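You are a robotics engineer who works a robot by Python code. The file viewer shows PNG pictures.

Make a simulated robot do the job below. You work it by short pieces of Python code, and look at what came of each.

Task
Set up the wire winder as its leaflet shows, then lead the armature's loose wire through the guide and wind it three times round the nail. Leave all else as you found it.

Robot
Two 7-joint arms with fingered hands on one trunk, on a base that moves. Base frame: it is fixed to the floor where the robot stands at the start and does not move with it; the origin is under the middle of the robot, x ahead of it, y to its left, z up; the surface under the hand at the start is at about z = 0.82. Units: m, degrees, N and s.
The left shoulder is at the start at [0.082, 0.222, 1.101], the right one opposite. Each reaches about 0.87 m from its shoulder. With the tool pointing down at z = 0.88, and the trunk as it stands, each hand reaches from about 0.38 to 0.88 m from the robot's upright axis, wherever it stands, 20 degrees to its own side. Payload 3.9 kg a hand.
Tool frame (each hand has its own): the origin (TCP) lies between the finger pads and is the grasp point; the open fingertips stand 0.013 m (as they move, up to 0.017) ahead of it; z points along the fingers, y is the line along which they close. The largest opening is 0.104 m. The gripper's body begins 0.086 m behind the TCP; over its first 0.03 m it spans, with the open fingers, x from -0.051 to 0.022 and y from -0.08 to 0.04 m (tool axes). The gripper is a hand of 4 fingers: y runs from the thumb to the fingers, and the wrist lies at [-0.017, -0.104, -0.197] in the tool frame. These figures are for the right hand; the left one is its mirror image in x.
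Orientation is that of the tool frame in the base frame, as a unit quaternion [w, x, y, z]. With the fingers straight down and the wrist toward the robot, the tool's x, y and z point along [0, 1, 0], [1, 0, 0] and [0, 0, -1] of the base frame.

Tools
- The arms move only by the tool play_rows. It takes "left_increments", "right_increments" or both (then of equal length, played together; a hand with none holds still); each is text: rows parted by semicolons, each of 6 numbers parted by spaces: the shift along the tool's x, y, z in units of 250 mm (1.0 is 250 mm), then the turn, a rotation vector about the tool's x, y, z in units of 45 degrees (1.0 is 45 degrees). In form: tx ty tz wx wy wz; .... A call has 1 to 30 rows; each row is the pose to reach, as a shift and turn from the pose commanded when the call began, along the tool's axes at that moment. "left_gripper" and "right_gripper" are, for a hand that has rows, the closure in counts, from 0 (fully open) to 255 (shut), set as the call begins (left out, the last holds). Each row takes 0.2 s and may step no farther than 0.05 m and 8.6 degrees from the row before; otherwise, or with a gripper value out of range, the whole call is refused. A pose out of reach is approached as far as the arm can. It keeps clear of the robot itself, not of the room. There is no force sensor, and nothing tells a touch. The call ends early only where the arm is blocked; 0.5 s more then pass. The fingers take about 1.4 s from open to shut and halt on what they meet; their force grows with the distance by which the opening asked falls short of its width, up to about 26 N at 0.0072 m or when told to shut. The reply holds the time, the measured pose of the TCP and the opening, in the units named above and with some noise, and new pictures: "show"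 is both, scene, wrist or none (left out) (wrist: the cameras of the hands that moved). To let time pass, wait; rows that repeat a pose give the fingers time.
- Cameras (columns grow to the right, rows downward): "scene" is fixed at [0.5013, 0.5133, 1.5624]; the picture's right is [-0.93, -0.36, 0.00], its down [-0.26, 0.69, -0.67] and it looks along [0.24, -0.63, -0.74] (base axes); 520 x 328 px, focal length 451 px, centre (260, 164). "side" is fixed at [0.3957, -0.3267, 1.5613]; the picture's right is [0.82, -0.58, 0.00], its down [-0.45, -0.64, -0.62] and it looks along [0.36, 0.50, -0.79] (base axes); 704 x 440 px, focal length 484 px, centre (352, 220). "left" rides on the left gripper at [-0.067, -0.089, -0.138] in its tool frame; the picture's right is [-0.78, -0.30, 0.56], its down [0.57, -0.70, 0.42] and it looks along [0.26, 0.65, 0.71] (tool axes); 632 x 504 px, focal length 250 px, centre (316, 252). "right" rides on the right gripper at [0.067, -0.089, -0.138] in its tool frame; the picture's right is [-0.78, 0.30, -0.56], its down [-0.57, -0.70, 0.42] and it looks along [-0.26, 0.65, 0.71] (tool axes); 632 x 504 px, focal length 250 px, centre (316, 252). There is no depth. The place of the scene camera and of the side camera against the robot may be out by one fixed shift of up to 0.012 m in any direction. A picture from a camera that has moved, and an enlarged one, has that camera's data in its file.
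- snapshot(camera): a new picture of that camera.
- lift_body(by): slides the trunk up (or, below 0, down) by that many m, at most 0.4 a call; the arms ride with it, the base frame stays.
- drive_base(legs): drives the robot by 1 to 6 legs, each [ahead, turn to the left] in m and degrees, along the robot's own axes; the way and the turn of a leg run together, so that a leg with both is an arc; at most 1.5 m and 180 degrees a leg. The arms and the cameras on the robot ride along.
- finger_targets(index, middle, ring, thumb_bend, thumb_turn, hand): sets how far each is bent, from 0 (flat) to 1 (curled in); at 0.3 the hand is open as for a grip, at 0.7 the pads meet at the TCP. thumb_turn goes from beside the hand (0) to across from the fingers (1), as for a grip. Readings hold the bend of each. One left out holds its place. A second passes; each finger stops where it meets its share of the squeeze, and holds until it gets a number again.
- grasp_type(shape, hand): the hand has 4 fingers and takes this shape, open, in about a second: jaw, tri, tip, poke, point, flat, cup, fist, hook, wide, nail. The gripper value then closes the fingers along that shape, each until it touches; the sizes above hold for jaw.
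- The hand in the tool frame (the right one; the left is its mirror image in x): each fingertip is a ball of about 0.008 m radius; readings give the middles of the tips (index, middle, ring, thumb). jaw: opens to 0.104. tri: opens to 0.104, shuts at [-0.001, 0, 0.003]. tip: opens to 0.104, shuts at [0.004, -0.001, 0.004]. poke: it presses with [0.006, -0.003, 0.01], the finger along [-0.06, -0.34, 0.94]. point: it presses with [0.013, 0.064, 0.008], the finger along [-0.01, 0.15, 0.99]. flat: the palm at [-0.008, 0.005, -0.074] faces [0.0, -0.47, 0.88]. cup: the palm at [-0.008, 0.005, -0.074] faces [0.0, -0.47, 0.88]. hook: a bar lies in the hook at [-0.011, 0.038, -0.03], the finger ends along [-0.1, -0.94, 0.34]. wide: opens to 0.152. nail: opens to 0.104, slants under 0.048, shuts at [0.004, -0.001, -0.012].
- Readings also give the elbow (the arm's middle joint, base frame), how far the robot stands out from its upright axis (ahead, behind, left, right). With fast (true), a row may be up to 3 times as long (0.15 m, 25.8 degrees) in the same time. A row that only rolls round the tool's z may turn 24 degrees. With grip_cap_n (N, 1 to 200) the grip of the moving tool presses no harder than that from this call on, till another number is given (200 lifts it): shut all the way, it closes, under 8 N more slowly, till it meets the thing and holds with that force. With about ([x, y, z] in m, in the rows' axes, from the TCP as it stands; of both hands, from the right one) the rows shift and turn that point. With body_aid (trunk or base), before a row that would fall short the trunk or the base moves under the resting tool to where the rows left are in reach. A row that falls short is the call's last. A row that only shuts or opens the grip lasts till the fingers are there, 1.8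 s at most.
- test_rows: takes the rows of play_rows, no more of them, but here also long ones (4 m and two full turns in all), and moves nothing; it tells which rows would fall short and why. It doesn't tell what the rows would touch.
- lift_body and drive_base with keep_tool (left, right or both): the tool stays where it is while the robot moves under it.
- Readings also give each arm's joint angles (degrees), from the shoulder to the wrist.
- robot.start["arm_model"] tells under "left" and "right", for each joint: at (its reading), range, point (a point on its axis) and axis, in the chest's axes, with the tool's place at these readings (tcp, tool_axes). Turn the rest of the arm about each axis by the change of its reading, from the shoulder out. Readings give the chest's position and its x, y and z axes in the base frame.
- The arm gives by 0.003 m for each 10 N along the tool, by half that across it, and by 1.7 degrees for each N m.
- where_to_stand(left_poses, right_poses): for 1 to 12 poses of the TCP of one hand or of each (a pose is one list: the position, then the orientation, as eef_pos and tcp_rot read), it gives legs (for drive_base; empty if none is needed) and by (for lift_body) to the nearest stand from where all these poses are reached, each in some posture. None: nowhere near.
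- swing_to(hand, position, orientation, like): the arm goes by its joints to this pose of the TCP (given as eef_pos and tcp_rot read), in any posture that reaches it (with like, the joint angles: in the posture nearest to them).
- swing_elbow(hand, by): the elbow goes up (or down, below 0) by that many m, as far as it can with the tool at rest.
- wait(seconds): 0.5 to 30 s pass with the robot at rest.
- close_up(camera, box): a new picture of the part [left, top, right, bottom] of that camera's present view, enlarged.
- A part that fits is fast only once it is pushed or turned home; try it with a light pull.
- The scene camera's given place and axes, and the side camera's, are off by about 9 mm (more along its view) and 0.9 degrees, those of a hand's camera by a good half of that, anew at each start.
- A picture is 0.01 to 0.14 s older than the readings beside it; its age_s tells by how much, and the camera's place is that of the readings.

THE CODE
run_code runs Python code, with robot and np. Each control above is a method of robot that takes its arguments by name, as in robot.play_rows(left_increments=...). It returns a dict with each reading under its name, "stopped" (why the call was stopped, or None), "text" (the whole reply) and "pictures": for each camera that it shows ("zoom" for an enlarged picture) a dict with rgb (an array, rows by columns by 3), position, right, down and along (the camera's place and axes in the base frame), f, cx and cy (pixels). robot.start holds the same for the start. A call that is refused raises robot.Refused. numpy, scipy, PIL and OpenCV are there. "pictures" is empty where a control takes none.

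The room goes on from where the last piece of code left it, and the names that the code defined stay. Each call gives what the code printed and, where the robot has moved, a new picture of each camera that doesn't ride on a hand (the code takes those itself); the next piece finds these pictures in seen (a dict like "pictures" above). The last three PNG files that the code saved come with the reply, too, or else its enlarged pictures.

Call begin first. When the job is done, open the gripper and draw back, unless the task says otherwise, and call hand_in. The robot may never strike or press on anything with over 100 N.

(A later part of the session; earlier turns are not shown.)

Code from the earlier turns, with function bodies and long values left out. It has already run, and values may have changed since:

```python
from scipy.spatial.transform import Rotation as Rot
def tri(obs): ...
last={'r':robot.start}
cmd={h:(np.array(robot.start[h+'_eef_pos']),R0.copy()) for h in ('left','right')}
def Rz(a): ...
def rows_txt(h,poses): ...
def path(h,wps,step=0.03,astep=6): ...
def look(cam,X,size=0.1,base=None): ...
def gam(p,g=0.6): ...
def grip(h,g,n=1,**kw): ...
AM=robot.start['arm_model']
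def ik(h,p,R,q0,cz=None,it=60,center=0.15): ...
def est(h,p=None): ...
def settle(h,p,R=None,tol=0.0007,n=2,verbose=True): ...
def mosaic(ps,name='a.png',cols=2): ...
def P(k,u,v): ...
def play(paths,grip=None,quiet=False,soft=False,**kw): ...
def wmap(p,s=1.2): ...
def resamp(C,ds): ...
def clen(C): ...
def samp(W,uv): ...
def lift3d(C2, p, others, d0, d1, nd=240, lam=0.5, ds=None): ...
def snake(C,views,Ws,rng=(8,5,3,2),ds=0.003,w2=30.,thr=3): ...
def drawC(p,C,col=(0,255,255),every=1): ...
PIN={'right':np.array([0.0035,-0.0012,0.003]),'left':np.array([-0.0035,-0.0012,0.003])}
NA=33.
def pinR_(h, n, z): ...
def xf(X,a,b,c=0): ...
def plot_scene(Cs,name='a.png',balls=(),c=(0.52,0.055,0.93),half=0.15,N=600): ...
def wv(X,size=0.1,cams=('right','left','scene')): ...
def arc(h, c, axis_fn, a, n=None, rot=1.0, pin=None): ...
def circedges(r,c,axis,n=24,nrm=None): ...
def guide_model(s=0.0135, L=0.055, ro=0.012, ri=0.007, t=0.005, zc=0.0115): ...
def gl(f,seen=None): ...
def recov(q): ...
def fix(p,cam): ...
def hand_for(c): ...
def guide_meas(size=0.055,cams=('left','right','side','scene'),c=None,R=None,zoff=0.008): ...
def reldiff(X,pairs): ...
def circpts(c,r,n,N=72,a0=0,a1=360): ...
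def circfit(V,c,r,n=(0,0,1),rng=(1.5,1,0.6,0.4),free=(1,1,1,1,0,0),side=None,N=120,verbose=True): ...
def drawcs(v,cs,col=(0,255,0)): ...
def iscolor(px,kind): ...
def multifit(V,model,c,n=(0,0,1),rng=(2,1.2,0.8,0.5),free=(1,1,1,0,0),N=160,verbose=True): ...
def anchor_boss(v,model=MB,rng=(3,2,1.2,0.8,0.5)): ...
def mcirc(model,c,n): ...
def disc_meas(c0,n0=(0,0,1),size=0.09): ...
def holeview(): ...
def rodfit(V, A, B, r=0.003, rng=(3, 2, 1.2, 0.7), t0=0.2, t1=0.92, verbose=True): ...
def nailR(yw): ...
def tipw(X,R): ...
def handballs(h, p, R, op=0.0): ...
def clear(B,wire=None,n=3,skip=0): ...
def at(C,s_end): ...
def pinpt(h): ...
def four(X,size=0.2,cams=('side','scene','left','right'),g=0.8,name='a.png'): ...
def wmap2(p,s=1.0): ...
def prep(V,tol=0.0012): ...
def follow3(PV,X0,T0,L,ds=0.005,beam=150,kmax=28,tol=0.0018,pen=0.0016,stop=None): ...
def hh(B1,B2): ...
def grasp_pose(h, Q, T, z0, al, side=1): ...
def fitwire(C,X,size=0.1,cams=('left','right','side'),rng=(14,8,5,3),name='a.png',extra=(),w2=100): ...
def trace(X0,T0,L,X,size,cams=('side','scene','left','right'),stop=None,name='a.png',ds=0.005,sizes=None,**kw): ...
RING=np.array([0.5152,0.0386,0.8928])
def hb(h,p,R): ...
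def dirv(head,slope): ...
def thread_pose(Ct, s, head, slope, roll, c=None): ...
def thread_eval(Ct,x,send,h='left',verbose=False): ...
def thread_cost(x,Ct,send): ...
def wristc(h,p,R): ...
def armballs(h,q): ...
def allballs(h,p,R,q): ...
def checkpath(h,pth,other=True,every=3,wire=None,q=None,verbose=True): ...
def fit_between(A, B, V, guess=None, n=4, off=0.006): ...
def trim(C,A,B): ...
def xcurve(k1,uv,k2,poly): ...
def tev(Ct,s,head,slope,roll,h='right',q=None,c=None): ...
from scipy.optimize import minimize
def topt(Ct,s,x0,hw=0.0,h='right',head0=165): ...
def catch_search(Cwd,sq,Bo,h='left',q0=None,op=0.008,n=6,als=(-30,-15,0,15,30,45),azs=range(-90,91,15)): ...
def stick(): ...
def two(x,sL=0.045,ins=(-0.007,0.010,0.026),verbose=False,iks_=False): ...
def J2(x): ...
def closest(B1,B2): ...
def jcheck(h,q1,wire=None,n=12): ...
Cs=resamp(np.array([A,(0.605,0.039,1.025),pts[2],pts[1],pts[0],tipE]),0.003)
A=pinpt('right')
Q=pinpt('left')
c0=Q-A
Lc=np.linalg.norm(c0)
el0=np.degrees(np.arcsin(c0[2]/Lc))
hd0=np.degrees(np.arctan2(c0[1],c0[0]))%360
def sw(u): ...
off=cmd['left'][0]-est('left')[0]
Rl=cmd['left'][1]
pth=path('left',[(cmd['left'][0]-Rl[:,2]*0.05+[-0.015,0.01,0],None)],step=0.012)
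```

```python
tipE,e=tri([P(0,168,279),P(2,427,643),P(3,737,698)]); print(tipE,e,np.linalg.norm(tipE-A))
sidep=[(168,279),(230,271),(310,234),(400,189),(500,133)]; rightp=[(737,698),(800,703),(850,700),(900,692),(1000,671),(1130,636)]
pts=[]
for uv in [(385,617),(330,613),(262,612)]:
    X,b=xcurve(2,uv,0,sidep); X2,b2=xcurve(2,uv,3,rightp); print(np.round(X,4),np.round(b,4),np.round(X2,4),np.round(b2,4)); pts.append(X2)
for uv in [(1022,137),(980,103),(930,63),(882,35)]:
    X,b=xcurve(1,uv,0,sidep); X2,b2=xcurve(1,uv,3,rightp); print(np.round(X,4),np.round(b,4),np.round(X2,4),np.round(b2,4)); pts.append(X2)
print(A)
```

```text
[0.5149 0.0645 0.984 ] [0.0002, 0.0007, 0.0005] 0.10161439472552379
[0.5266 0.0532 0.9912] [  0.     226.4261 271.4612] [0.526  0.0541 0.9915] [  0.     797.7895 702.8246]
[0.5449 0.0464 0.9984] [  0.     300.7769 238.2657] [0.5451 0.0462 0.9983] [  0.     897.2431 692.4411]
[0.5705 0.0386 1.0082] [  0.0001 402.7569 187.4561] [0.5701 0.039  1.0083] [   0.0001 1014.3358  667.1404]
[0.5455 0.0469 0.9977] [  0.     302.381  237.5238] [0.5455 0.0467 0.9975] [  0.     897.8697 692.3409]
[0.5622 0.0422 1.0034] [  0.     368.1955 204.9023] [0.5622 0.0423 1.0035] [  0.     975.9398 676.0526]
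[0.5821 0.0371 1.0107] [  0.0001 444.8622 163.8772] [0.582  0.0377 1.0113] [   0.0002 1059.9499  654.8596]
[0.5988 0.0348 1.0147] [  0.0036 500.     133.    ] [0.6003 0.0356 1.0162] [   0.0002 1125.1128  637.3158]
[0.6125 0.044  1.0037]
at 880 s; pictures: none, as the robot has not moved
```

```python
Cs=resamp(np.array([A,(0.6003,0.0356,1.0158),(0.582,0.0375,1.011),(0.5622,0.0422,1.0035),(0.5453,0.0465,0.998),(0.5263,0.0537,0.9914),tipE]),0.002); print(clen(Cs))
pR,RR=est('right'); qR=np.array(last['r']['right_joint angles']); qL=np.array(last['r']['left_joint angles']); Bo=allballs('right',pR,RR,qR)
def both(Ct,rel,s,x,verbose=False,c=None):
    p,R=thread_pose(Ct,s,*x,c=c); p2,R2=p+R@rel[0],R@rel[1]
    cL=clear(hb('left',p,R),None,1)[0]; cR=clear(hb('right',p2,R2),None,1)[0]
    W=p+Ct@R.T; W=W[np.abs(W[:,0]-0.515)>0.012]; cw=clear(np.c_[W,np.full(len(W),0.0005)],None,1)[0]
    th=np.arccos(abs(np.cos(np.radians(x[0]))*np.cos(np.radians(x[1])))); opn=(16*np.cos(th)-6*np.sin(th))/2
    if verbose:
        q1,e1,m1=ik('left',p,R,qL,it=50); q2,e2,m2=ik('right',p2,R2,qR,it=50)
        print(s,np.round(x),cL,cR,cw,round(opn,1),np.round(R[:,2],2),np.round(q1).astype(int),round(m1),np.round(q2).astype(int),round(m2),clear(armballs('left',q1),None,1),'tip',np.round(p+R@Ct[-1],3))
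    return p,R,p2,R2,cL,cR,cw,opn
def bopt(Ct,rel,s,x0,w=2e-4,xr=None):
    xr=np.array(x0 if xr is None else xr,float)
    def J(x):
        *_,cL,cR,cw,opn=both(Ct,rel,s,x); return 3*np.exp(-cL[1]/2.5)+3*np.exp(-cR[1]/3)+0.7*np.exp(-cw[1]/3)+2*np.exp(-(opn-3)/1.2)+w*np.sum((x-xr)**2)
    return minimize(J,x0,method='Nelder-Mead',options=dict(xatol=0.4,fatol=2e-3,initial_simplex=np.array(x0)+np.vstack([np.zeros(3),np.eye(3)*6]))).x
for sq,al,az in ((0.045,5,25),(0.05,0,25)):
    Q,T=at(Cs,sq); pG,RG=grasp_pose('left',Q,T,Rot.from_rotvec(T*np.radians(az)).apply([0,0,-1.]),al,1)
    print(sq,np.round(RG[:,2],2),closest(handballs('left',pG,RG,0.011),Bo),np.round(ik('left',pG,RG,qL,it=40)[0]))
    Ct=(Cs-pG)@RG; rel=(RG.T@(pR-pG),RG.T@RR)
    x=np.array([175,33,25.])
    for s in (-0.007,0.005,0.015,0.022,sq-0.018):
        x=bopt(Ct,rel,s,x); both(Ct,rel,s,x,True)
```

```text
0.11645193921813594
0.045 [ 0.08 -0.45 -0.89] (17, array([0.589, 0.05 , 1.055, 0.01 ]), array([0.626, 0.05 , 1.056, 0.01 ])) [ 74.  74. -77.  99. -23.  39. 107.]
-0.007 [185.  33.   3.] ('arm', 8.4) ('arm', 25.9) ('ring', 9.3) 5.0 [ 0.51 -0.   -0.86] [ 72  70 -90 133   2 -59  86] 11 [ 72  20 -39  51 124 -82 -65] 33 [('head', 37.8)] tip [0.521 0.039 0.897]
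0.005 [184.  32.  -8.] ('arm', 8.3) ('arm', 22.1) ('ring', 9.2) 5.2 [ 0.47  0.17 -0.86] [ 82  64 -97 134  11 -72  84] 10 [ 69  16 -33  47 126 -89 -72] 26 [('head', 26.2)] tip [0.511 0.038 0.89 ]
0.015 [168.  23. -18.] ('ring', 6.1) ('postR', 13.8) ('stem', 8.4) 5.9 [ 0.39  0.24 -0.89] [ 110   62 -118  132   28  -50   74] 12 [ 51  20 -22  64 127 -75 -65] 37 [('head', 28.8)] tip [0.502 0.043 0.887]
0.022 [158.  32.  25.] ('ring', 4.0) ('arm', 6.8) ('stem', 6.8) 4.4 [ 0.25 -0.56 -0.79] [ 48  70 -66 106 -18  27  76] 38 [ 65  60 -72 115  46 -25  43] 29 [('tray2', 17.6)] tip [0.502 0.05  0.879]
0.027 [162.  34.  28.] ('ring', -0.1) ('arm', 4.2) ('stem', 5.0) 4.5 [ 0.28 -0.58 -0.77] [ 43  70 -62 108 -15  25  72] 36 [ 67  59 -73 115  47 -26  40] 29 [('tray2', 18.4)] tip [0.498 0.05  0.876]
0.05 [ 0.16 -0.48 -0.86] (16, array([0.59 , 0.049, 1.055, 0.01 ]), array([0.626, 0.05 , 1.056, 0.01 ])) [ 71.  75. -75. 102. -23.  34. 103.]
-0.007 [184.  32.  -5.] ('arm', 9.0) ('arm', 27.1) ('ring', 9.5) 5.2 [ 0.54  0.12 -0.83] [ 74  66 -91 133   3 -69  82] 11 [ 72  17 -35  45 125 -87 -69] 28 [('head', 26.1)] tip [0.521 0.039 0.896]
0.005 [182.  31. -13.] ('arm', 8.4) ('arm', 23.0) ('ring', 9.3) 5.3 [ 0.53  0.25 -0.81] [ 81  61 -97 133   8 -78  80] 11 [ 68  16 -31  46 127 -89 -73] 26 [('head', 20.3)] tip [0.511 0.038 0.89 ]
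0.015 [180.  28. -12.] ('arm', 7.1) ('arm', 12.4) ('stem', 7.4) 5.6 [ 0.5   0.2  -0.84] [  90   65 -105  134   12  -65   79] 10 [ 60  20 -29  58 127 -80 -67] 35 [('head', 26.3)] tip [0.502 0.04  0.886]
0.022 [182.  27.  -8.] ('ring', 3.3) ('arm', 8.4) ('stem', 8.0) 5.7 [ 0.48  0.16 -0.86] [ 101   67 -115  133   14  -48   74] 11 [ 48  26 -26  74 125 -67 -60] 39 [('head', 32.8)] tip [0.496 0.044 0.884]
0.032 [189.  27. -17.] ('ring', -5.2) ('arm', 3.5) ('stem', 7.7) 5.6 [ 0.42  0.37 -0.83] [ 107   57 -116  133   28  -65   75] 11 [ 51  17 -20  58 129 -83 -69] 32 [('head', 20.3)] tip [0.486 0.04  0.88 ]
at 880 s; pictures: none, as the robot has not moved
```

```python
for sq,al,az in ((0.05,8,30),(0.05,15,25)):
    Q,T=at(Cs,sq); pG,RG=grasp_pose('left',Q,T,Rot.from_rotvec(T*np.radians(az)).apply([0,0,-1.]),al,1)
    print(sq,np.round(RG[:,2],2),closest(handballs('left',pG,RG,0.011),Bo),np.round(ik('left',pG,RG,qL,it=40)[0]))
    Ct=(Cs-pG)@RG; rel=(RG.T@(pR-pG),RG.T@RR)
    for ro in (5,18):
      for s,x in ((-0.007,(172,35,ro)),(0.005,(172,35,ro)),(0.015,(172,33,ro)),(0.025,(176,34,ro))):
        both(Ct,rel,s,x,True)
```

```text
0.05 [-0.   -0.51 -0.86] (9, array([0.598, 0.05 , 1.054, 0.01 ]), array([0.626, 0.05 , 1.056, 0.01 ])) [ 72.  71. -76.  94. -18.  44. 105.]
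-0.007 [172  35   5] ('arm', 9.0) ('arm', 30.2) ('ring', 8.9) 4.7 [ 0.51 -0.16 -0.84] [ 74  76 -93 129  -7 -36  89] 15 [ 63  29 -38  70 122 -68 -58] 42 [('head', 57.5)] tip [0.521 0.038 0.897]
0.005 [172  35   5] ('arm', 8.8) ('arm', 19.9) ('ring', 8.9) 4.7 [ 0.51 -0.16 -0.84] [ 70  77 -91 131  -8 -37  88] 13 [ 61  30 -39  74 122 -67 -58] 42 [('head', 58.8)] tip [0.511 0.039 0.89 ]
0.015 [172  33   5] ('ring', 9.3) ('arm', 13.2) ('stem', 5.7) 5.0 [ 0.47 -0.15 -0.87] [  81   78 -102  130   -7  -30   89] 14 [ 56  33 -37  80 121 -61 -55] 43 [('head', 61.6)] tip [0.503 0.042 0.885]
0.025 [176  34   5] ('ring', 1.9) ('arm', 11.7) ('stem', 6.1) 4.9 [ 0.47 -0.12 -0.87] [  96   76 -116  127  -11  -21   89] 17 [ 44  38 -33  93 120 -47 -53] 44 [('head', 61.7)] tip [0.496 0.047 0.88 ]
-0.007 [172  35  18] ('arm', 4.8) ('arm', 25.5) ('ring', 8.9) 4.7 [ 0.46 -0.38 -0.81] [ 48  75 -69 123 -13 -17  88] 21 [ 68  34 -49  76 117 -60 -45] 47 [('postL', 77.0)] tip [0.521 0.038 0.897]
0.005 [172  35  18] ('arm', 4.5) ('arm', 14.3) ('ring', 9.1) 4.7 [ 0.46 -0.38 -0.81] [ 44  75 -66 124 -13 -18  86] 20 [ 67  36 -49  79 117 -58 -44] 47 [('postL', 81.1)] tip [0.511 0.039 0.89 ]
0.015 [172  33  18] ('arm', 6.5) ('arm', 7.9) ('ring', 9.7) 5.0 [ 0.42 -0.37 -0.83] [ 53  78 -75 123 -16 -12  91] 21 [ 63  40 -49  87 116 -51 -40] 48 [('postL', 78.5)] tip [0.503 0.042 0.884]
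0.025 [176  34  18] ('ring', 2.5) ('arm', 8.7) ('stem', 5.5) 4.9 [ 0.43 -0.34 -0.84] [ 61  78 -82 120 -26  -3  93] 24 [ 55  50 -50 102 112 -32 -35] 42 [('postL', 76.3)] tip [0.497 0.046 0.878]
0.05 [-0.08 -0.4  -0.91] (3, array([0.603, 0.049, 1.06 , 0.01 ]), array([0.626, 0.047, 1.061, 0.01 ])) [ 80.  68. -82.  89. -24.  50. 114.]
-0.007 [172  35   5] ('arm', 9.3) ('arm', 29.7) ('ring', 8.9) 4.7 [ 0.38 -0.14 -0.91] [  94   76 -110  128    6  -31   92] 16 [ 63  29 -39  71 121 -67 -57] 43 [('head', 62.8)] tip [0.521 0.038 0.897]
0.005 [172  35   5] ('arm', 9.0) ('arm', 19.4) ('ring', 8.9) 4.7 [ 0.38 -0.14 -0.91] [  91   77 -108  130    4  -32   91] 14 [ 62  30 -40  74 121 -66 -57] 43 [('head', 61.8)] tip [0.511 0.039 0.89 ]
0.015 [172  33   5] ('arm', 9.1) ('arm', 12.4) ('ring', 9.4) 5.0 [ 0.34 -0.13 -0.93] [ 100   75 -118  128    4  -24   92] 16 [ 57  34 -39  81 121 -59 -53] 43 [('head', 64.5)] tip [0.503 0.042 0.885]
0.025 [176  34   5] ('ring', 3.3) ('arm', 10.6) ('stem', 5.9) 4.9 [ 0.35 -0.11 -0.93] [ 113   71 -131  122  -16  -11  107] 16 [ 47  42 -38  96 118 -42 -48] 46 [('trunk', 51.6)] tip [0.496 0.047 0.879]
-0.007 [172  35  18] ('arm', 5.0) ('arm', 25.2) ('ring', 8.9) 4.7 [ 0.33 -0.35 -0.88] [ 77  79 -95 120 -12 -12 104] 24 [ 68  35 -49  77 117 -60 -44] 47 [('postL', 77.9)] tip [0.521 0.038 0.897]
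0.005 [172  35  18] ('arm', 4.8) ('arm', 13.9) ('ring', 9.1) 4.7 [ 0.33 -0.35 -0.88] [ 73  80 -93 122 -13 -13 103] 22 [ 67  36 -50  80 116 -58 -43] 48 [('postL', 80.1)] tip [0.511 0.039 0.89 ]
0.015 [172  33  18] ('arm', 6.6) ('arm', 7.3) ('ring', 9.8) 5.0 [ 0.29 -0.35 -0.89] [ 78  79 -98 119 -19  -6 108] 25 [ 64  41 -51  87 115 -50 -38] 49 [('postL', 76.1)] tip [0.503 0.042 0.884]
0.025 [176  34  18] ('ring', 3.8) ('arm', 7.9) ('stem', 5.3) 4.9 [ 0.31 -0.32 -0.89] [ 75  78 -93 116 -31   4 108] 28 [ 61  53 -57 105 107 -28 -27] 39 [('postL', 72.6)] tip [0.497 0.046 0.878]
at 880 s; pictures: none, as the robot has not moved
```

```python
Q,T=at(Cs,0.05); pG,RG=grasp_pose('left',Q,T,Rot.from_rotvec(T*np.radians(26)).apply([0,0,-1.]),8,1)
pth=path('left',[(pG-RG[:,2]*0.035+[-0.004,0,0],RG),(pG,RG)],step=0.012); checkpath('left',pth,every=1)
play({'left':pth},grip={'left':208}); settle('left',pG)
V=four(Q,0.11)
```

```text
left margin 31 other arm 11 [('head', 71.8), ('nail', 80.8), ('arm', 82.8), ('A_rods', 85.4)] q [74, 71, -76, 95, -24, 43, 110]
left pos [0.5604 0.0447 1.0036] err mm [ 1.  -0.2 -0.8] aerr 0.17 w 0.0186 t 882.6 stop None
settled [0.5585 0.0448 1.004 ] err [-0.9 -0.1 -0.3] cmd off [-1.5  0.1  0.3]
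at 884 s; pictures: scene, side, a.png
```

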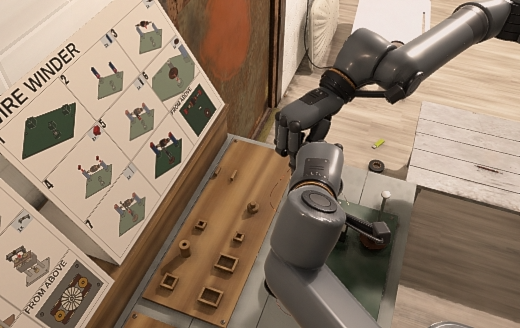

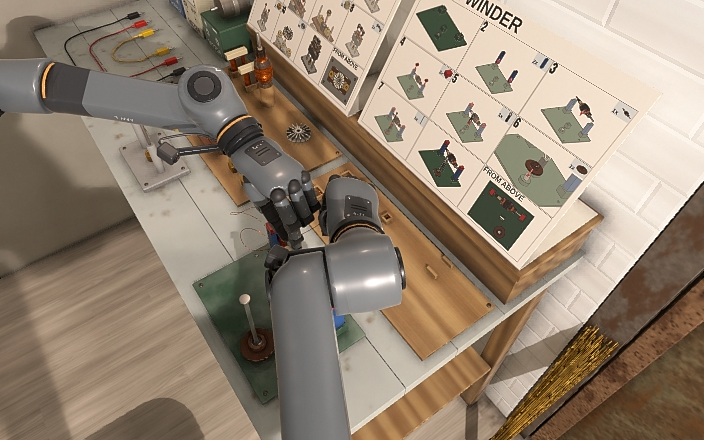

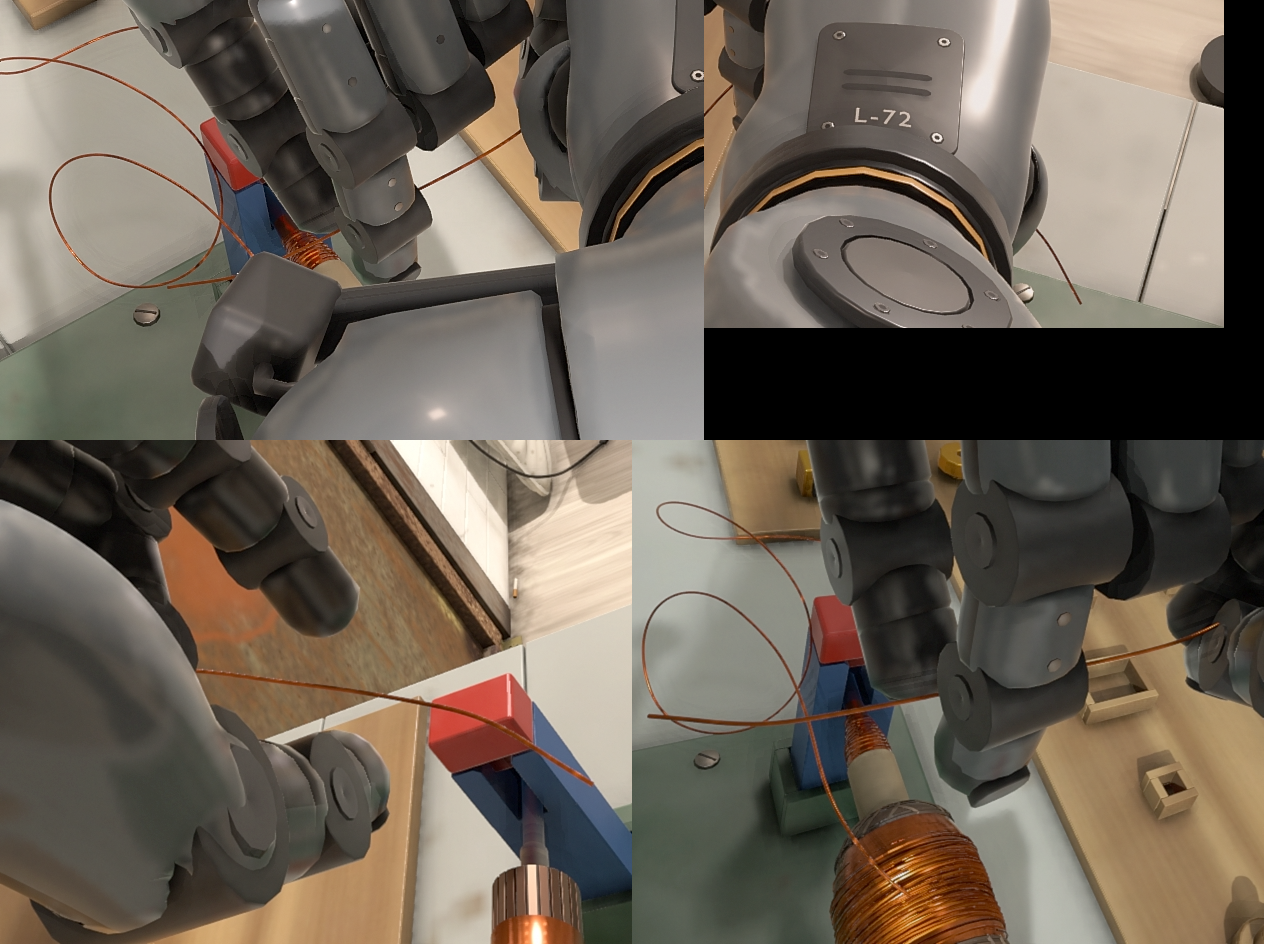

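```python
grip('left',232,grip_cap_n=5); grip('left',255,grip_cap_n=5)
V=four(Q+T*0.03,0.09); print(last['r']['left_fingertips'])
```

```text
[[-0.0072, 0.0031, 0.0033], [0.0109, -0.0037, -0.0484], [0.0303, -0.0068, -0.0573], [0.0009, -0.0037, 0.0023]]
at 886 s; pictures: scene, side, a.png
```

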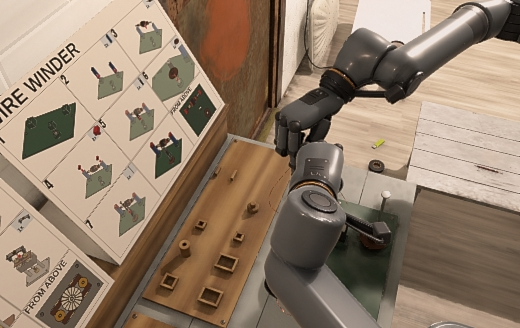

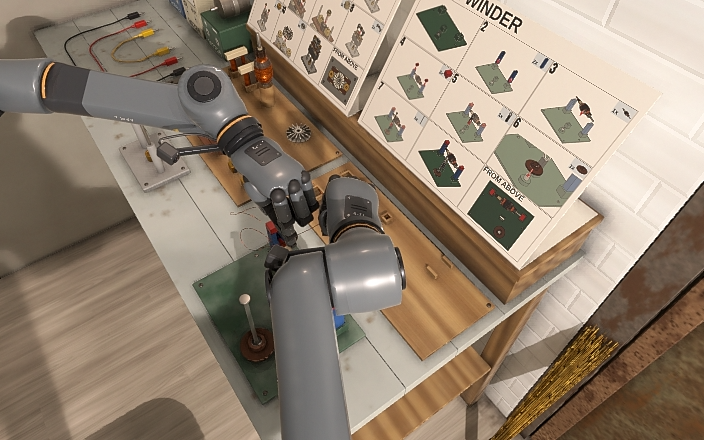

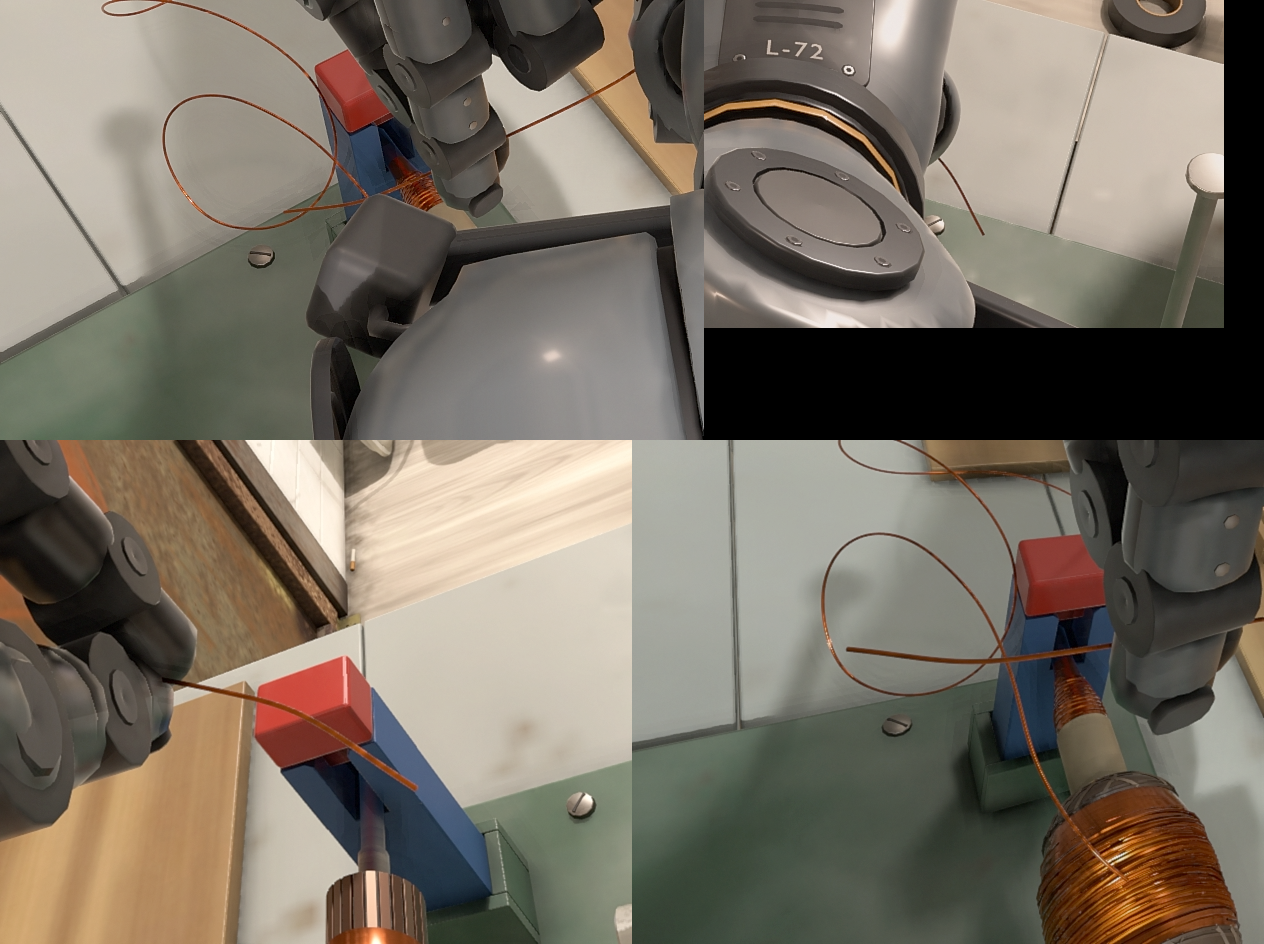

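```python
tipE,e=tri([P(0,285,212),P(1,983,235),P(2,417,790),P(3,847,650)]); print(tipE,e)
rightp=[(847,650),(920,659),(980,662),(1040,655),(1110,645)]
pts=[]
for uv in [(365,755),(310,718),(240,695),(175,683)]:
    X2,b2=xcurve(2,uv,3,rightp); print(np.round(X2,4),np.round(b2,4)); pts.append(X2)
pL,RL=est('left'); pR,RR=est('right'); print(pinpt('left'))
Cs=resamp(np.array([pinpt('right'),(0.6003,0.0356,1.0158),(0.582,0.0375,1.011),pinpt('left'),pts[2],pts[1],pts[0],tipE]),0.002)
Ct=(Cs-pL)@RL; rel=(RL.T@(pR-pL),RL.T@RR)
qL=np.array(last['r']['left_joint angles']); qR=np.array(last['r']['right_joint angles'])
for s,x in ((-0.007,(172,35,12)),(0.005,(172,35,12)),(0.015,(173,33,12)),(0.025,(176,34,12))):
    both(Ct,rel,s,x,True)
```

```text
[0.5177 0.0669 0.9856] [0.0004, 0.0004, 0.0008, 0.0004]
[0.5222 0.062  0.9893] [  0.     888.7143 655.1429]
[0.5286 0.0561 0.993 ] [  0.     947.218  660.3609]
[0.5381 0.0511 0.9967] [   0.     1029.0226  656.2807]
[0.5476 0.0477 1.0001] [   0.    1107.193  645.401]
[0.555  0.0439 1.001 ]
-0.007 [172  35  12] ('arm', 1.8) ('arm', 20.2) ('ring', 8.9) 4.7 [ 0.43 -0.27 -0.86] [  88   77 -109  124  -19  -26  114] 20 [ 69  30 -46  68 119 -67 -50] 45 [('head', 64.6)] tip [0.521 0.038 0.897]
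0.005 [172  35  12] ('arm', 3.2) ('arm', 10.1) ('ring', 9.5) 4.7 [ 0.44 -0.27 -0.86] [  84   78 -107  125  -22  -27  113] 19 [ 67  32 -47  74 119 -64 -48] 45 [('head', 65.8)] tip [0.511 0.039 0.89 ]
0.015 [173  33  12] ('ring', 5.7) ('arm', 7.6) ('ring', 9.6) 5.0 [ 0.46 -0.27 -0.85] [  83   78 -106  125  -27  -23  112] 19 [ 62  39 -47  86 117 -54 -45] 47 [('head', 68.9)] tip [0.503 0.042 0.884]
0.025 [176  34  12] ('ring', -2.1) ('arm', 6.3) ('stem', 5.9) 4.9 [ 0.48 -0.24 -0.84] [  85   79 -107  124  -33  -18  109] 20 [ 55  45 -47  97 115 -41 -43] 47 [('head', 69.9)] tip [0.496 0.045 0.878]
at 886 s; pictures: none, as the robot has not moved
```

```python
PL=((-0.007,(180,35,2)),(0.005,(179,34,2)),(0.013,(177,33,3)),(0.021,(176,34,4)))
for s,x in PL: both(Ct,rel,s,x,True)
def both_move(p1,R1,n=None,step=0.008,astep=3,check=True):
    # rigid move of both hands; p1,R1: wanted true pose of the left tool
    p0,R0_=est('left'); pr,Rr=est('right'); rl=(R0_.T@(pr-p0),R0_.T@Rr)
    D=R1@R0_.T; rv=Rot.from_matrix(D).as_rotvec(); n=n or int(max(np.linalg.norm(p1-p0)/step,np.degrees(np.linalg.norm(rv))/astep,1))+1
    L=[];Rt=[]
    for u in np.linspace(0,1,n+1)[1:]:
        Du=Rot.from_rotvec(rv*u).as_matrix(); pu=p0+(p1-p0)*u
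        L.append((cmd['left'][0]+pu-p0,Du@cmd['left'][1])); Rt.append((cmd['right'][0]+pu+Du@(pr-p0)-pr,Du@cmd['right'][1]))
    if check: checkpath('left',L,other=False); checkpath('right',Rt,other=False)
    return {'left':L,'right':Rt}
p1,R1,*_=both(Ct,rel,-0.007,PL[0][1]); M=both_move(p1+[0.008,0,0.018],R1)
```

```text
-0.007 [180  35   2] ('arm', 6.0) ('arm', 22.9) ('ring', 9.0) 4.8 [ 0.47 -0.03 -0.88] [  96   71 -114  132    2  -51  102] 12 [ 72  19 -39  50 124 -83 -66] 32 [('head', 39.4)] tip [0.521 0.039 0.897]
0.005 [179  34   2] ('arm', 5.1) ('arm', 13.5) ('ring', 9.5) 5.0 [ 0.47 -0.04 -0.88] [  95   71 -114  133    0  -50  102] 11 [ 68  22 -39  58 124 -79 -64] 36 [('head', 41.4)] tip [0.511 0.039 0.89 ]
0.013 [177  33   3] ('ring', 6.1) ('arm', 10.7) ('ring', 9.2) 5.1 [ 0.5  -0.08 -0.86] [  93   73 -115  132   -8  -44  100] 12 [ 61  29 -39  73 122 -68 -59] 42 [('head', 48.0)] tip [0.505 0.04  0.885]
0.021 [176  34   4] ('ring', 0.8) ('arm', 10.2) ('stem', 6.1) 4.9 [ 0.49 -0.1  -0.86] [  97   75 -118  129  -13  -31   97] 15 [ 52  37 -38  88 120 -53 -53] 44 [('head', 54.8)] tip [0.499 0.044 0.881]
left margin 4 other arm 9000 [('arm', 20.6), ('head', 37.3), ('ring', 41.0), ('nail', 46.0)] q [121, 65, -136, 130, 0, -45, 119]
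right margin 30 other arm 9000 [('arm', 42.0), ('postL', 45.0), ('A_board', 53.2), ('postR', 77.3)] q [75, 19, -39, 46, 125, -85, -67]
at 886 s; pictures: none, as the robot has not moved
```

```python
r=robot.test_rows(left_increments=rows_txt('left',M['left']),right_increments=rows_txt('right',M['right'])); print(r['text'])
if 'every row is in reach' in r['text']:
    play(M); print(last['r']['left_joint angles'],last['r']['right_joint angles'])
    pL,RL=est('left'); W=pL+Ct@RL.T; print(W[-1])
    V=[gam(look(k,RING+[0.012,0,0.012],0.09),0.8) for k in ('side','scene','left','right')]; mosaic([drawC(v,W[::3]) for v in V],'a.png',2)
```

```text
every row is in reach
left fingertips at the last pose, as now bent (base frame): [[0.569, 0.046, 0.939], [0.546, 0.067, 0.987], [0.546, 0.086, 0.995], [0.566, 0.057, 0.939]]
right fingertips at the last pose, as now bent (base frame): [[0.595, 0.098, 0.956], [0.63, 0.072, 1.0], [0.65, 0.073, 1.003], [0.605, 0.096, 0.952]]
left pos [0.5682 0.055  0.9419] err mm [ 0.6  0.7 -0.1] aerr 0.24 w 0.0 t 889.9 stop None
right pos [0.6027 0.0981 0.9569] err mm [-1.7  5.  -0.9] aerr 0.47 w 0.0 t 889.9 stop None
[130.5, 57.7, -145.9, 128.3, -3.6, -41.9, 132.1] [74.8, 20.3, -40.5, 47.5, 127.1, -83.6, -66.7]
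[0.5287 0.0388 0.9159]
at 891 s; pictures: scene, side, a.png
```

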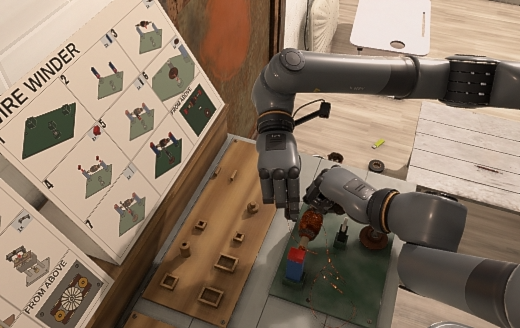

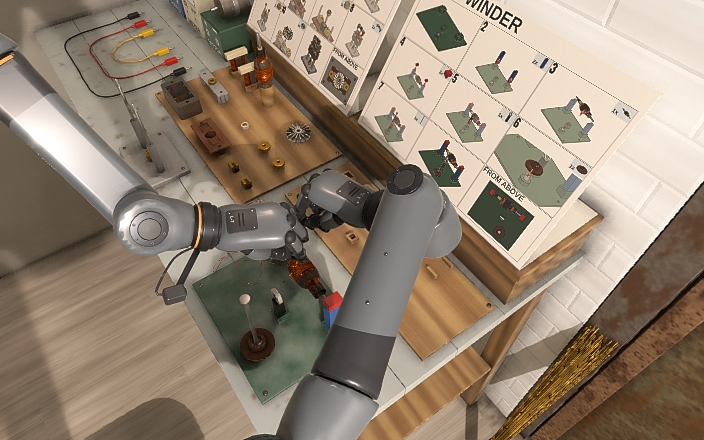

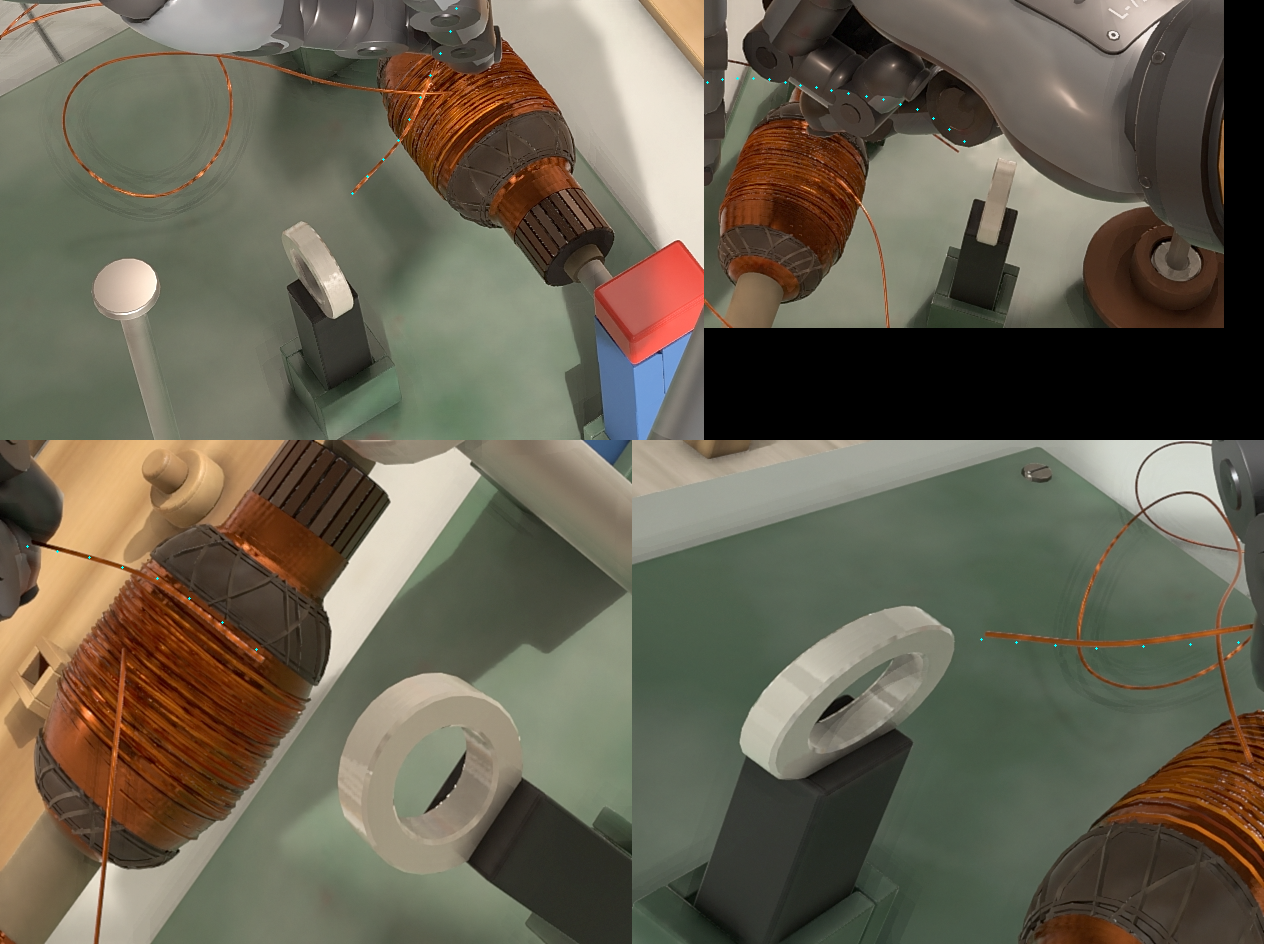

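```python
tipE,e=tri([P(0,353,193),P(1,958,152),P(2,264,660),P(3,985,633)]); print(tipE,e,W[-1])
th=np.linspace(0,2*np.pi,24,endpoint=False)
def ringpts(c=RING): return np.vstack([c+np.c_[np.full(24,dx),r*np.cos(th),r*np.sin(th)] for dx in (-0.003,0.003) for r in (0.008,0.0125)])
mosaic([drawC(v,ringpts()) for v in V],'a.png',2)
print(AM['left'].keys(), robot.start['arm_model']['left'] if False else [ (j.get('range')) for j in robot.start['arm_model']['left']['joints']] if 'joints' in robot.start['arm_model']['left'] else robot.start['arm_model']['left'].keys())
```

```text
[0.5288 0.0403 0.9142] [0.0007, 0.0015, 0.001, 0.0017] [0.5287 0.0388 0.9159]
dict_keys(['at', 'range', 'point', 'axis', 'slides', 'tcp', 'tool_axes', 'A', 'P', 'lim', 'Rt']) dict_keys(['at', 'range', 'point', 'axis', 'slides', 'tcp', 'tool_axes', 'A', 'P', 'lim', 'Rt'])
at 891 s; pictures: a.png
```

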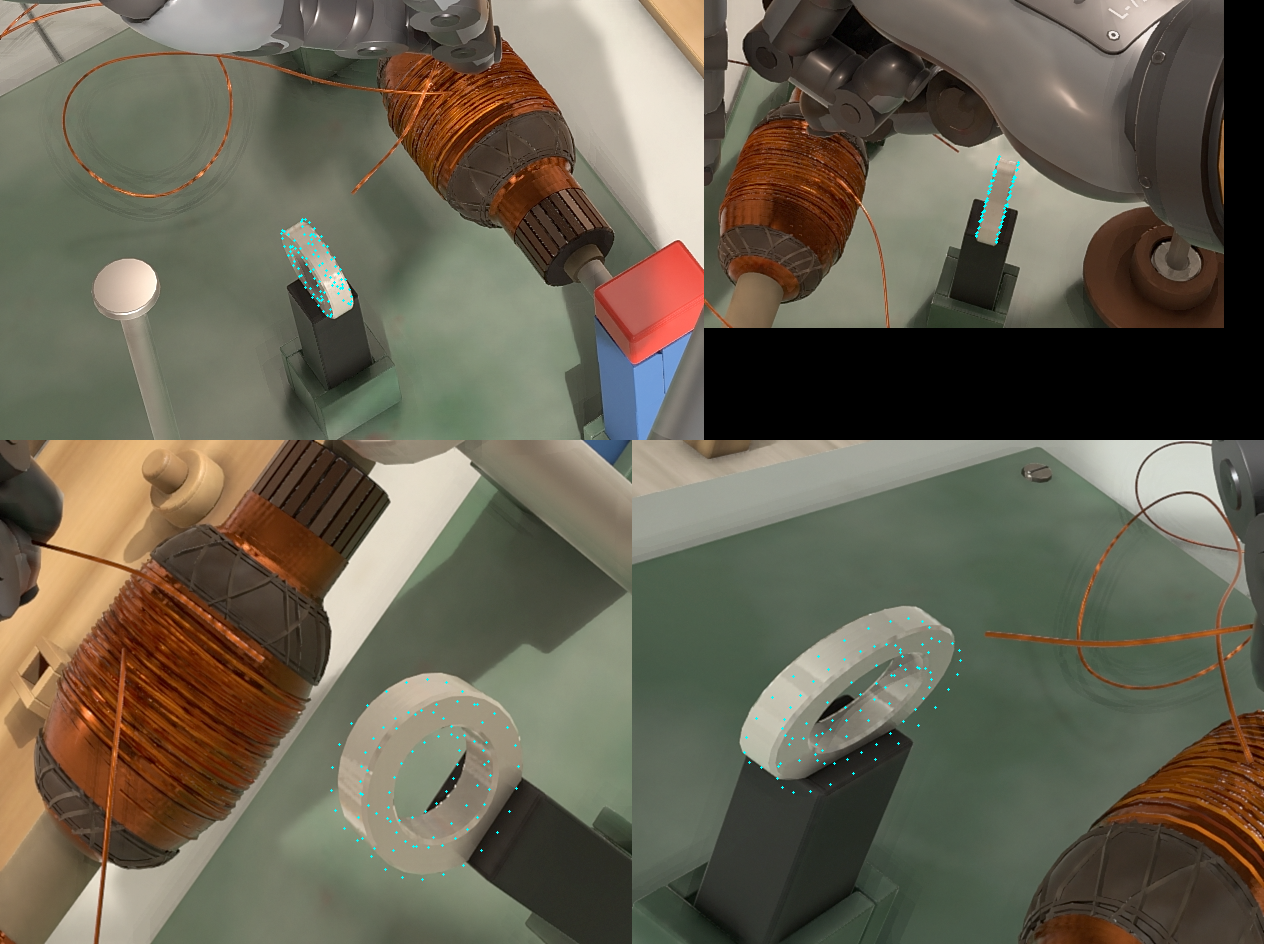

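```python
print(AM['left']['lim'])
def ringview(size=0.07,X=None,W=None):
    V=[gam(look(k,RING if X is None else X,size),0.8) for k in ('side','scene','left','right')]; mosaic(V if W is None else [drawC(v,W) for v in V],'a.png',2); return V
M=both_move(p1,R1,step=0.005); play(M); pL,RL=est('left'); print(pL+RL@Ct[-1],last['r']['left_joint angles'])
V=ringview(0.08,RING+[0.01,0,0.008])
```

```text
[[ -66.  170.]
 [ -23.  147.]
 [-147.  147.]
 [   2.  144.]
 [-164.  164.]
 [-115.  115.]
 [-172.  172.]]
left margin 10 other arm 9000 [('arm', 5.9), ('ring', 21.8), ('head', 34.0), ('A_head', 39.2)] q [107, 68, -125, 131, 0, -49, 110]
right margin 31 other arm 9000 [('arm', 21.9), ('postL', 32.4), ('A_board', 54.6), ('postR', 61.7)] q [72, 20, -39, 50, 125, -83, -67]
left pos [0.5596 0.0537 0.9238] err mm [-0.3 -0.8  0.9] aerr 0.15 w 0.0 t 894.6 stop None
right pos [0.5945 0.0985 0.9387] err mm [-1.9  5.1 -0.1] aerr 0.30 w 0.0 t 894.6 stop None
[0.5201 0.037  0.8967] [121.3, 61.0, -139.2, 129.7, -3.0, -46.7, 124.8]
at 895 s; pictures: scene, side, a.png
```

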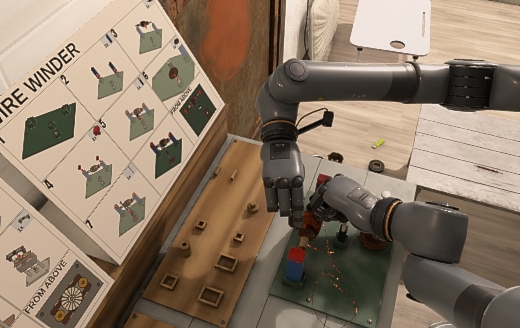

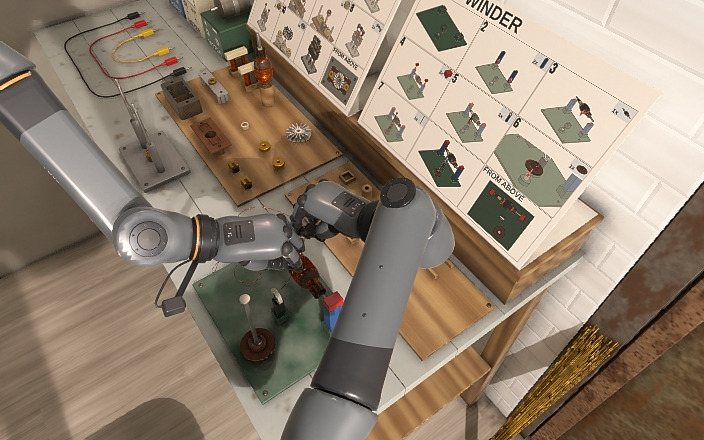

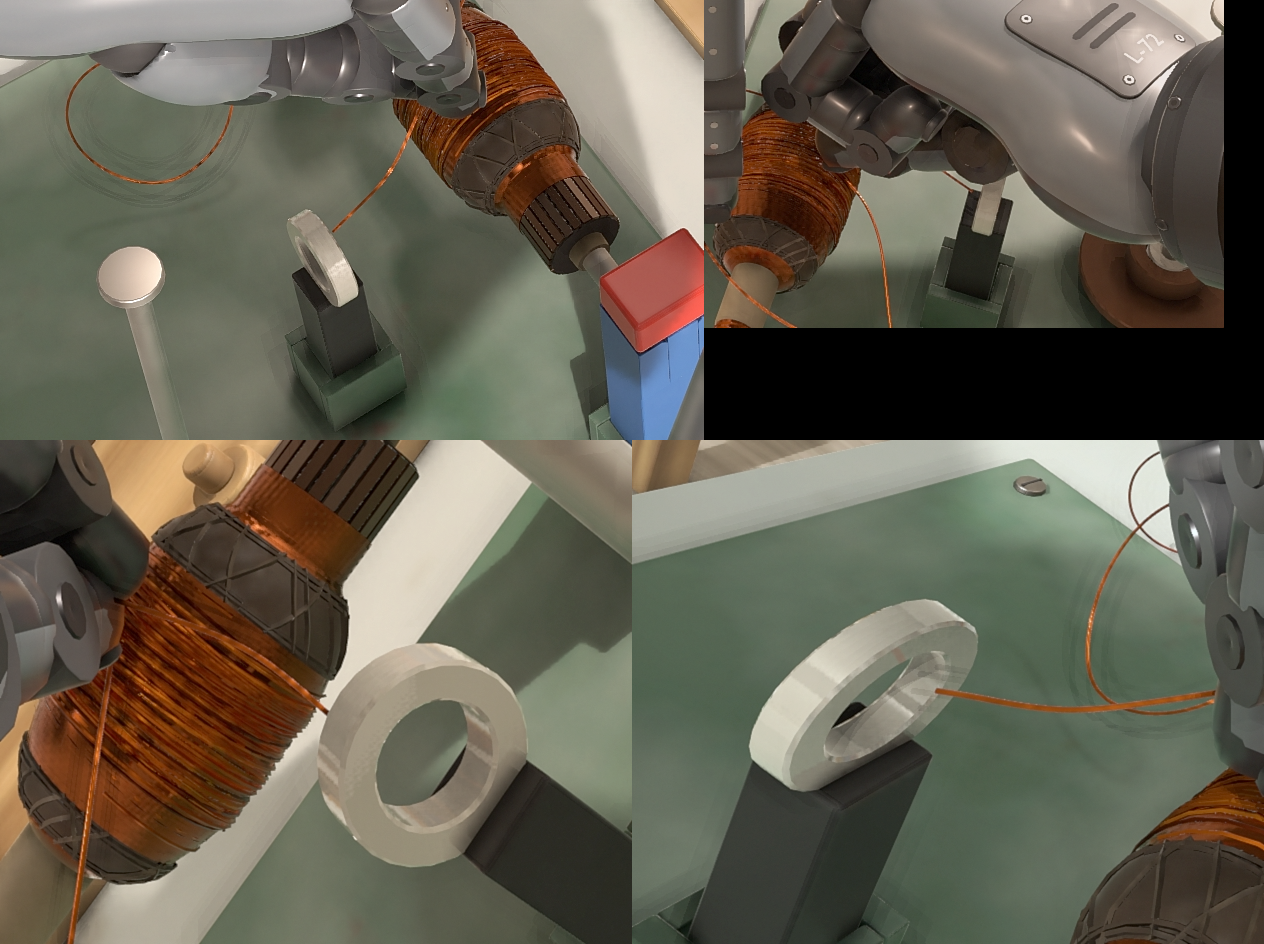

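```python
for s,x in PL[1:3]:
    p1,R1,*_=both(Ct,rel,s,x); M=both_move(p1+[0,0,0.0005],R1,step=0.004,check=False); play(M)
pL,RL=est('left'); print(pL+RL@Ct[-1],last['r']['left_joint angles'])
V=ringview(0.08,RING+[0.005,0,0.004])
```

```text
left pos [0.5519 0.0531 0.918 ] err mm [ 0.4 -1.6  1.4] aerr 0.20 w 0.0 t 895.8 stop None
right pos [0.5872 0.0977 0.933 ] err mm [-2.4  5.5  0.2] aerr 0.21 w 0.0 t 895.8 stop None
left pos [0.5444 0.0485 0.9145] err mm [ 0.2 -0.9  0.2] aerr 0.31 w 0.0 t 896.9 stop None
right pos [0.5854 0.0859 0.933 ] err mm [-1.6  4.3 -0.3] aerr 0.28 w 0.0 t 896.9 stop None
[0.5054 0.0409 0.8855] [108.4, 68.9, -129.6, 130.4, -12.6, -42.6, 113.2]
at 897 s; pictures: scene, side, a.png
```

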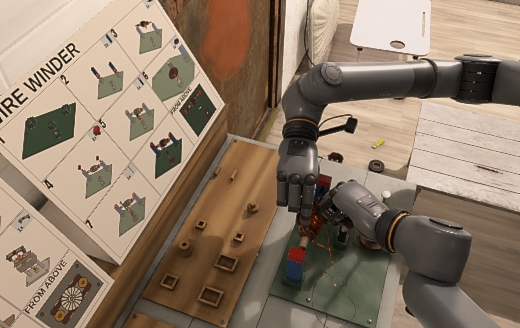

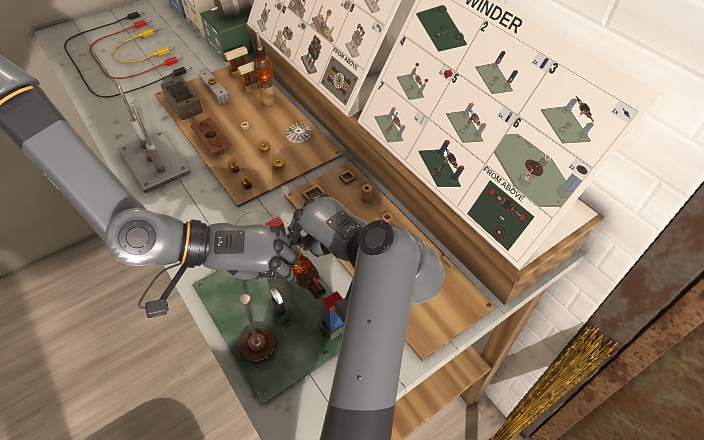

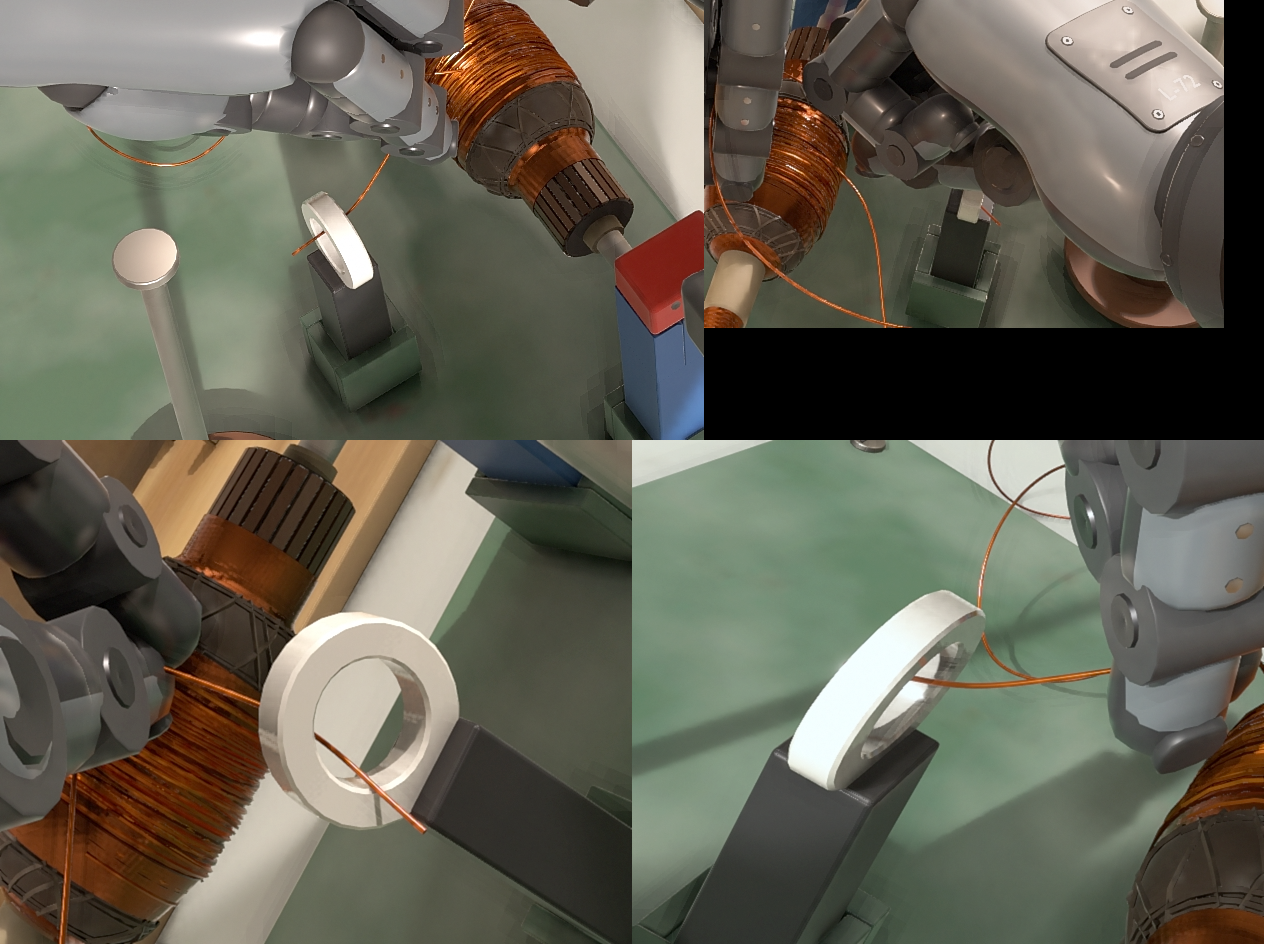

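```python
pL,RL=est('left'); pR,RR=est('right'); Q=pinpt('left'); nL=RL@Rz(NA)@np.array([0,1,0.]); print(nL,RL[:,1],RL[:,2])
for s,x in ((0.013,(177,33,3)),(0.018,(177,33,3)),(0.021,(176,34,4))):
  p1,R1,p2,R2,*_=both(Ct,rel,s,x,c=RING+[0,0,0.0015]); Q1=p1+R1@PIN['left']; n1=R1@Rz(NA)@np.array([0,1,0.])
  for a in (0,-10,10,-18,18):
    R=Rot.from_rotvec(n1*np.radians(a)).as_matrix()@R1; p=Q1-R@PIN['left']
    print(s,a,np.round(R[:,2],2),[(clear(handballs('left',p,R,op),None,1)[0],round(hh(handballs('left',p,R,op),hb('right',p2,R2))*1e3)) for op in (0,0.005,0.01)])
```

```text
[ 0.2995 -0.9185  0.2583] [ 0.6929 -0.5592  0.4551] [ 0.5024 -0.0783 -0.8611]
0.013 0 [ 0.5  -0.08 -0.86] [(('ring', 7.2), 11), (('ring', 5.2), 11), (('ring', 3.9), 11)]
0.013 -10 [ 0.35 -0.14 -0.92] [(('arm', 9.0), 1), (('ring', 7.1), 1), (('ring', 5.4), 1)]
0.013 10 [ 0.63 -0.01 -0.77] [(('ring', 4.4), 19), (('ring', 2.8), 19), (('ring', 2.1), 19)]
0.013 -18 [ 0.22 -0.19 -0.95] [(('arm', 9.0), -9), (('arm', 7.4), -9), (('arm', 6.2), -9)]
0.013 18 [ 0.73  0.05 -0.69] [(('head', -2.9), 26), (('head', -2.9), 26), (('head', -2.9), 26)]
0.018 0 [ 0.49 -0.08 -0.87] [(('ring', 4.0), 11), (('ring', 1.9), 11), (('ring', 1.3), 11)]
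0.018 -10 [ 0.33 -0.12 -0.93] [(('ring', 6.0), 1), (('ring', 3.8), 1), (('ring', 2.4), 1)]
0.018 10 [ 0.63 -0.03 -0.78] [(('ring', 1.3), 19), (('ring', 0.2), 19), (('ring', -0.2), 19)]
0.018 -18 [ 0.2  -0.16 -0.97] [(('ring', 7.5), -9), (('ring', 5.1), -9), (('ring', 3.2), -9)]
0.018 18 [ 0.73  0.01 -0.69] [(('head', -6.8), 26), (('head', -6.8), 26), (('head', -6.8), 26)]
0.021 0 [ 0.49 -0.1  -0.86] [(('ring', 2.0), 11), (('ring', -0.1), 11), (('ring', -0.3), 11)]
0.021 -10 [ 0.34 -0.13 -0.93] [(('ring', 4.0), 1), (('ring', 1.8), 1), (('ring', 0.6), 1)]
0.021 10 [ 0.64 -0.07 -0.77] [(('ring', -0.7), 19), (('ring', -1.7), 19), (('ring', -1.7), 19)]
0.021 -18 [ 0.2  -0.15 -0.97] [(('ring', 5.5), -9), (('ring', 3.1), -9), (('ring', 1.3), -9)]
0.021 18 [ 0.74 -0.04 -0.67] [(('head', -7.8), 26), (('head', -7.8), 26), (('head', -7.8), 26)]
at 897 s; pictures: none, as the robot has not moved
```

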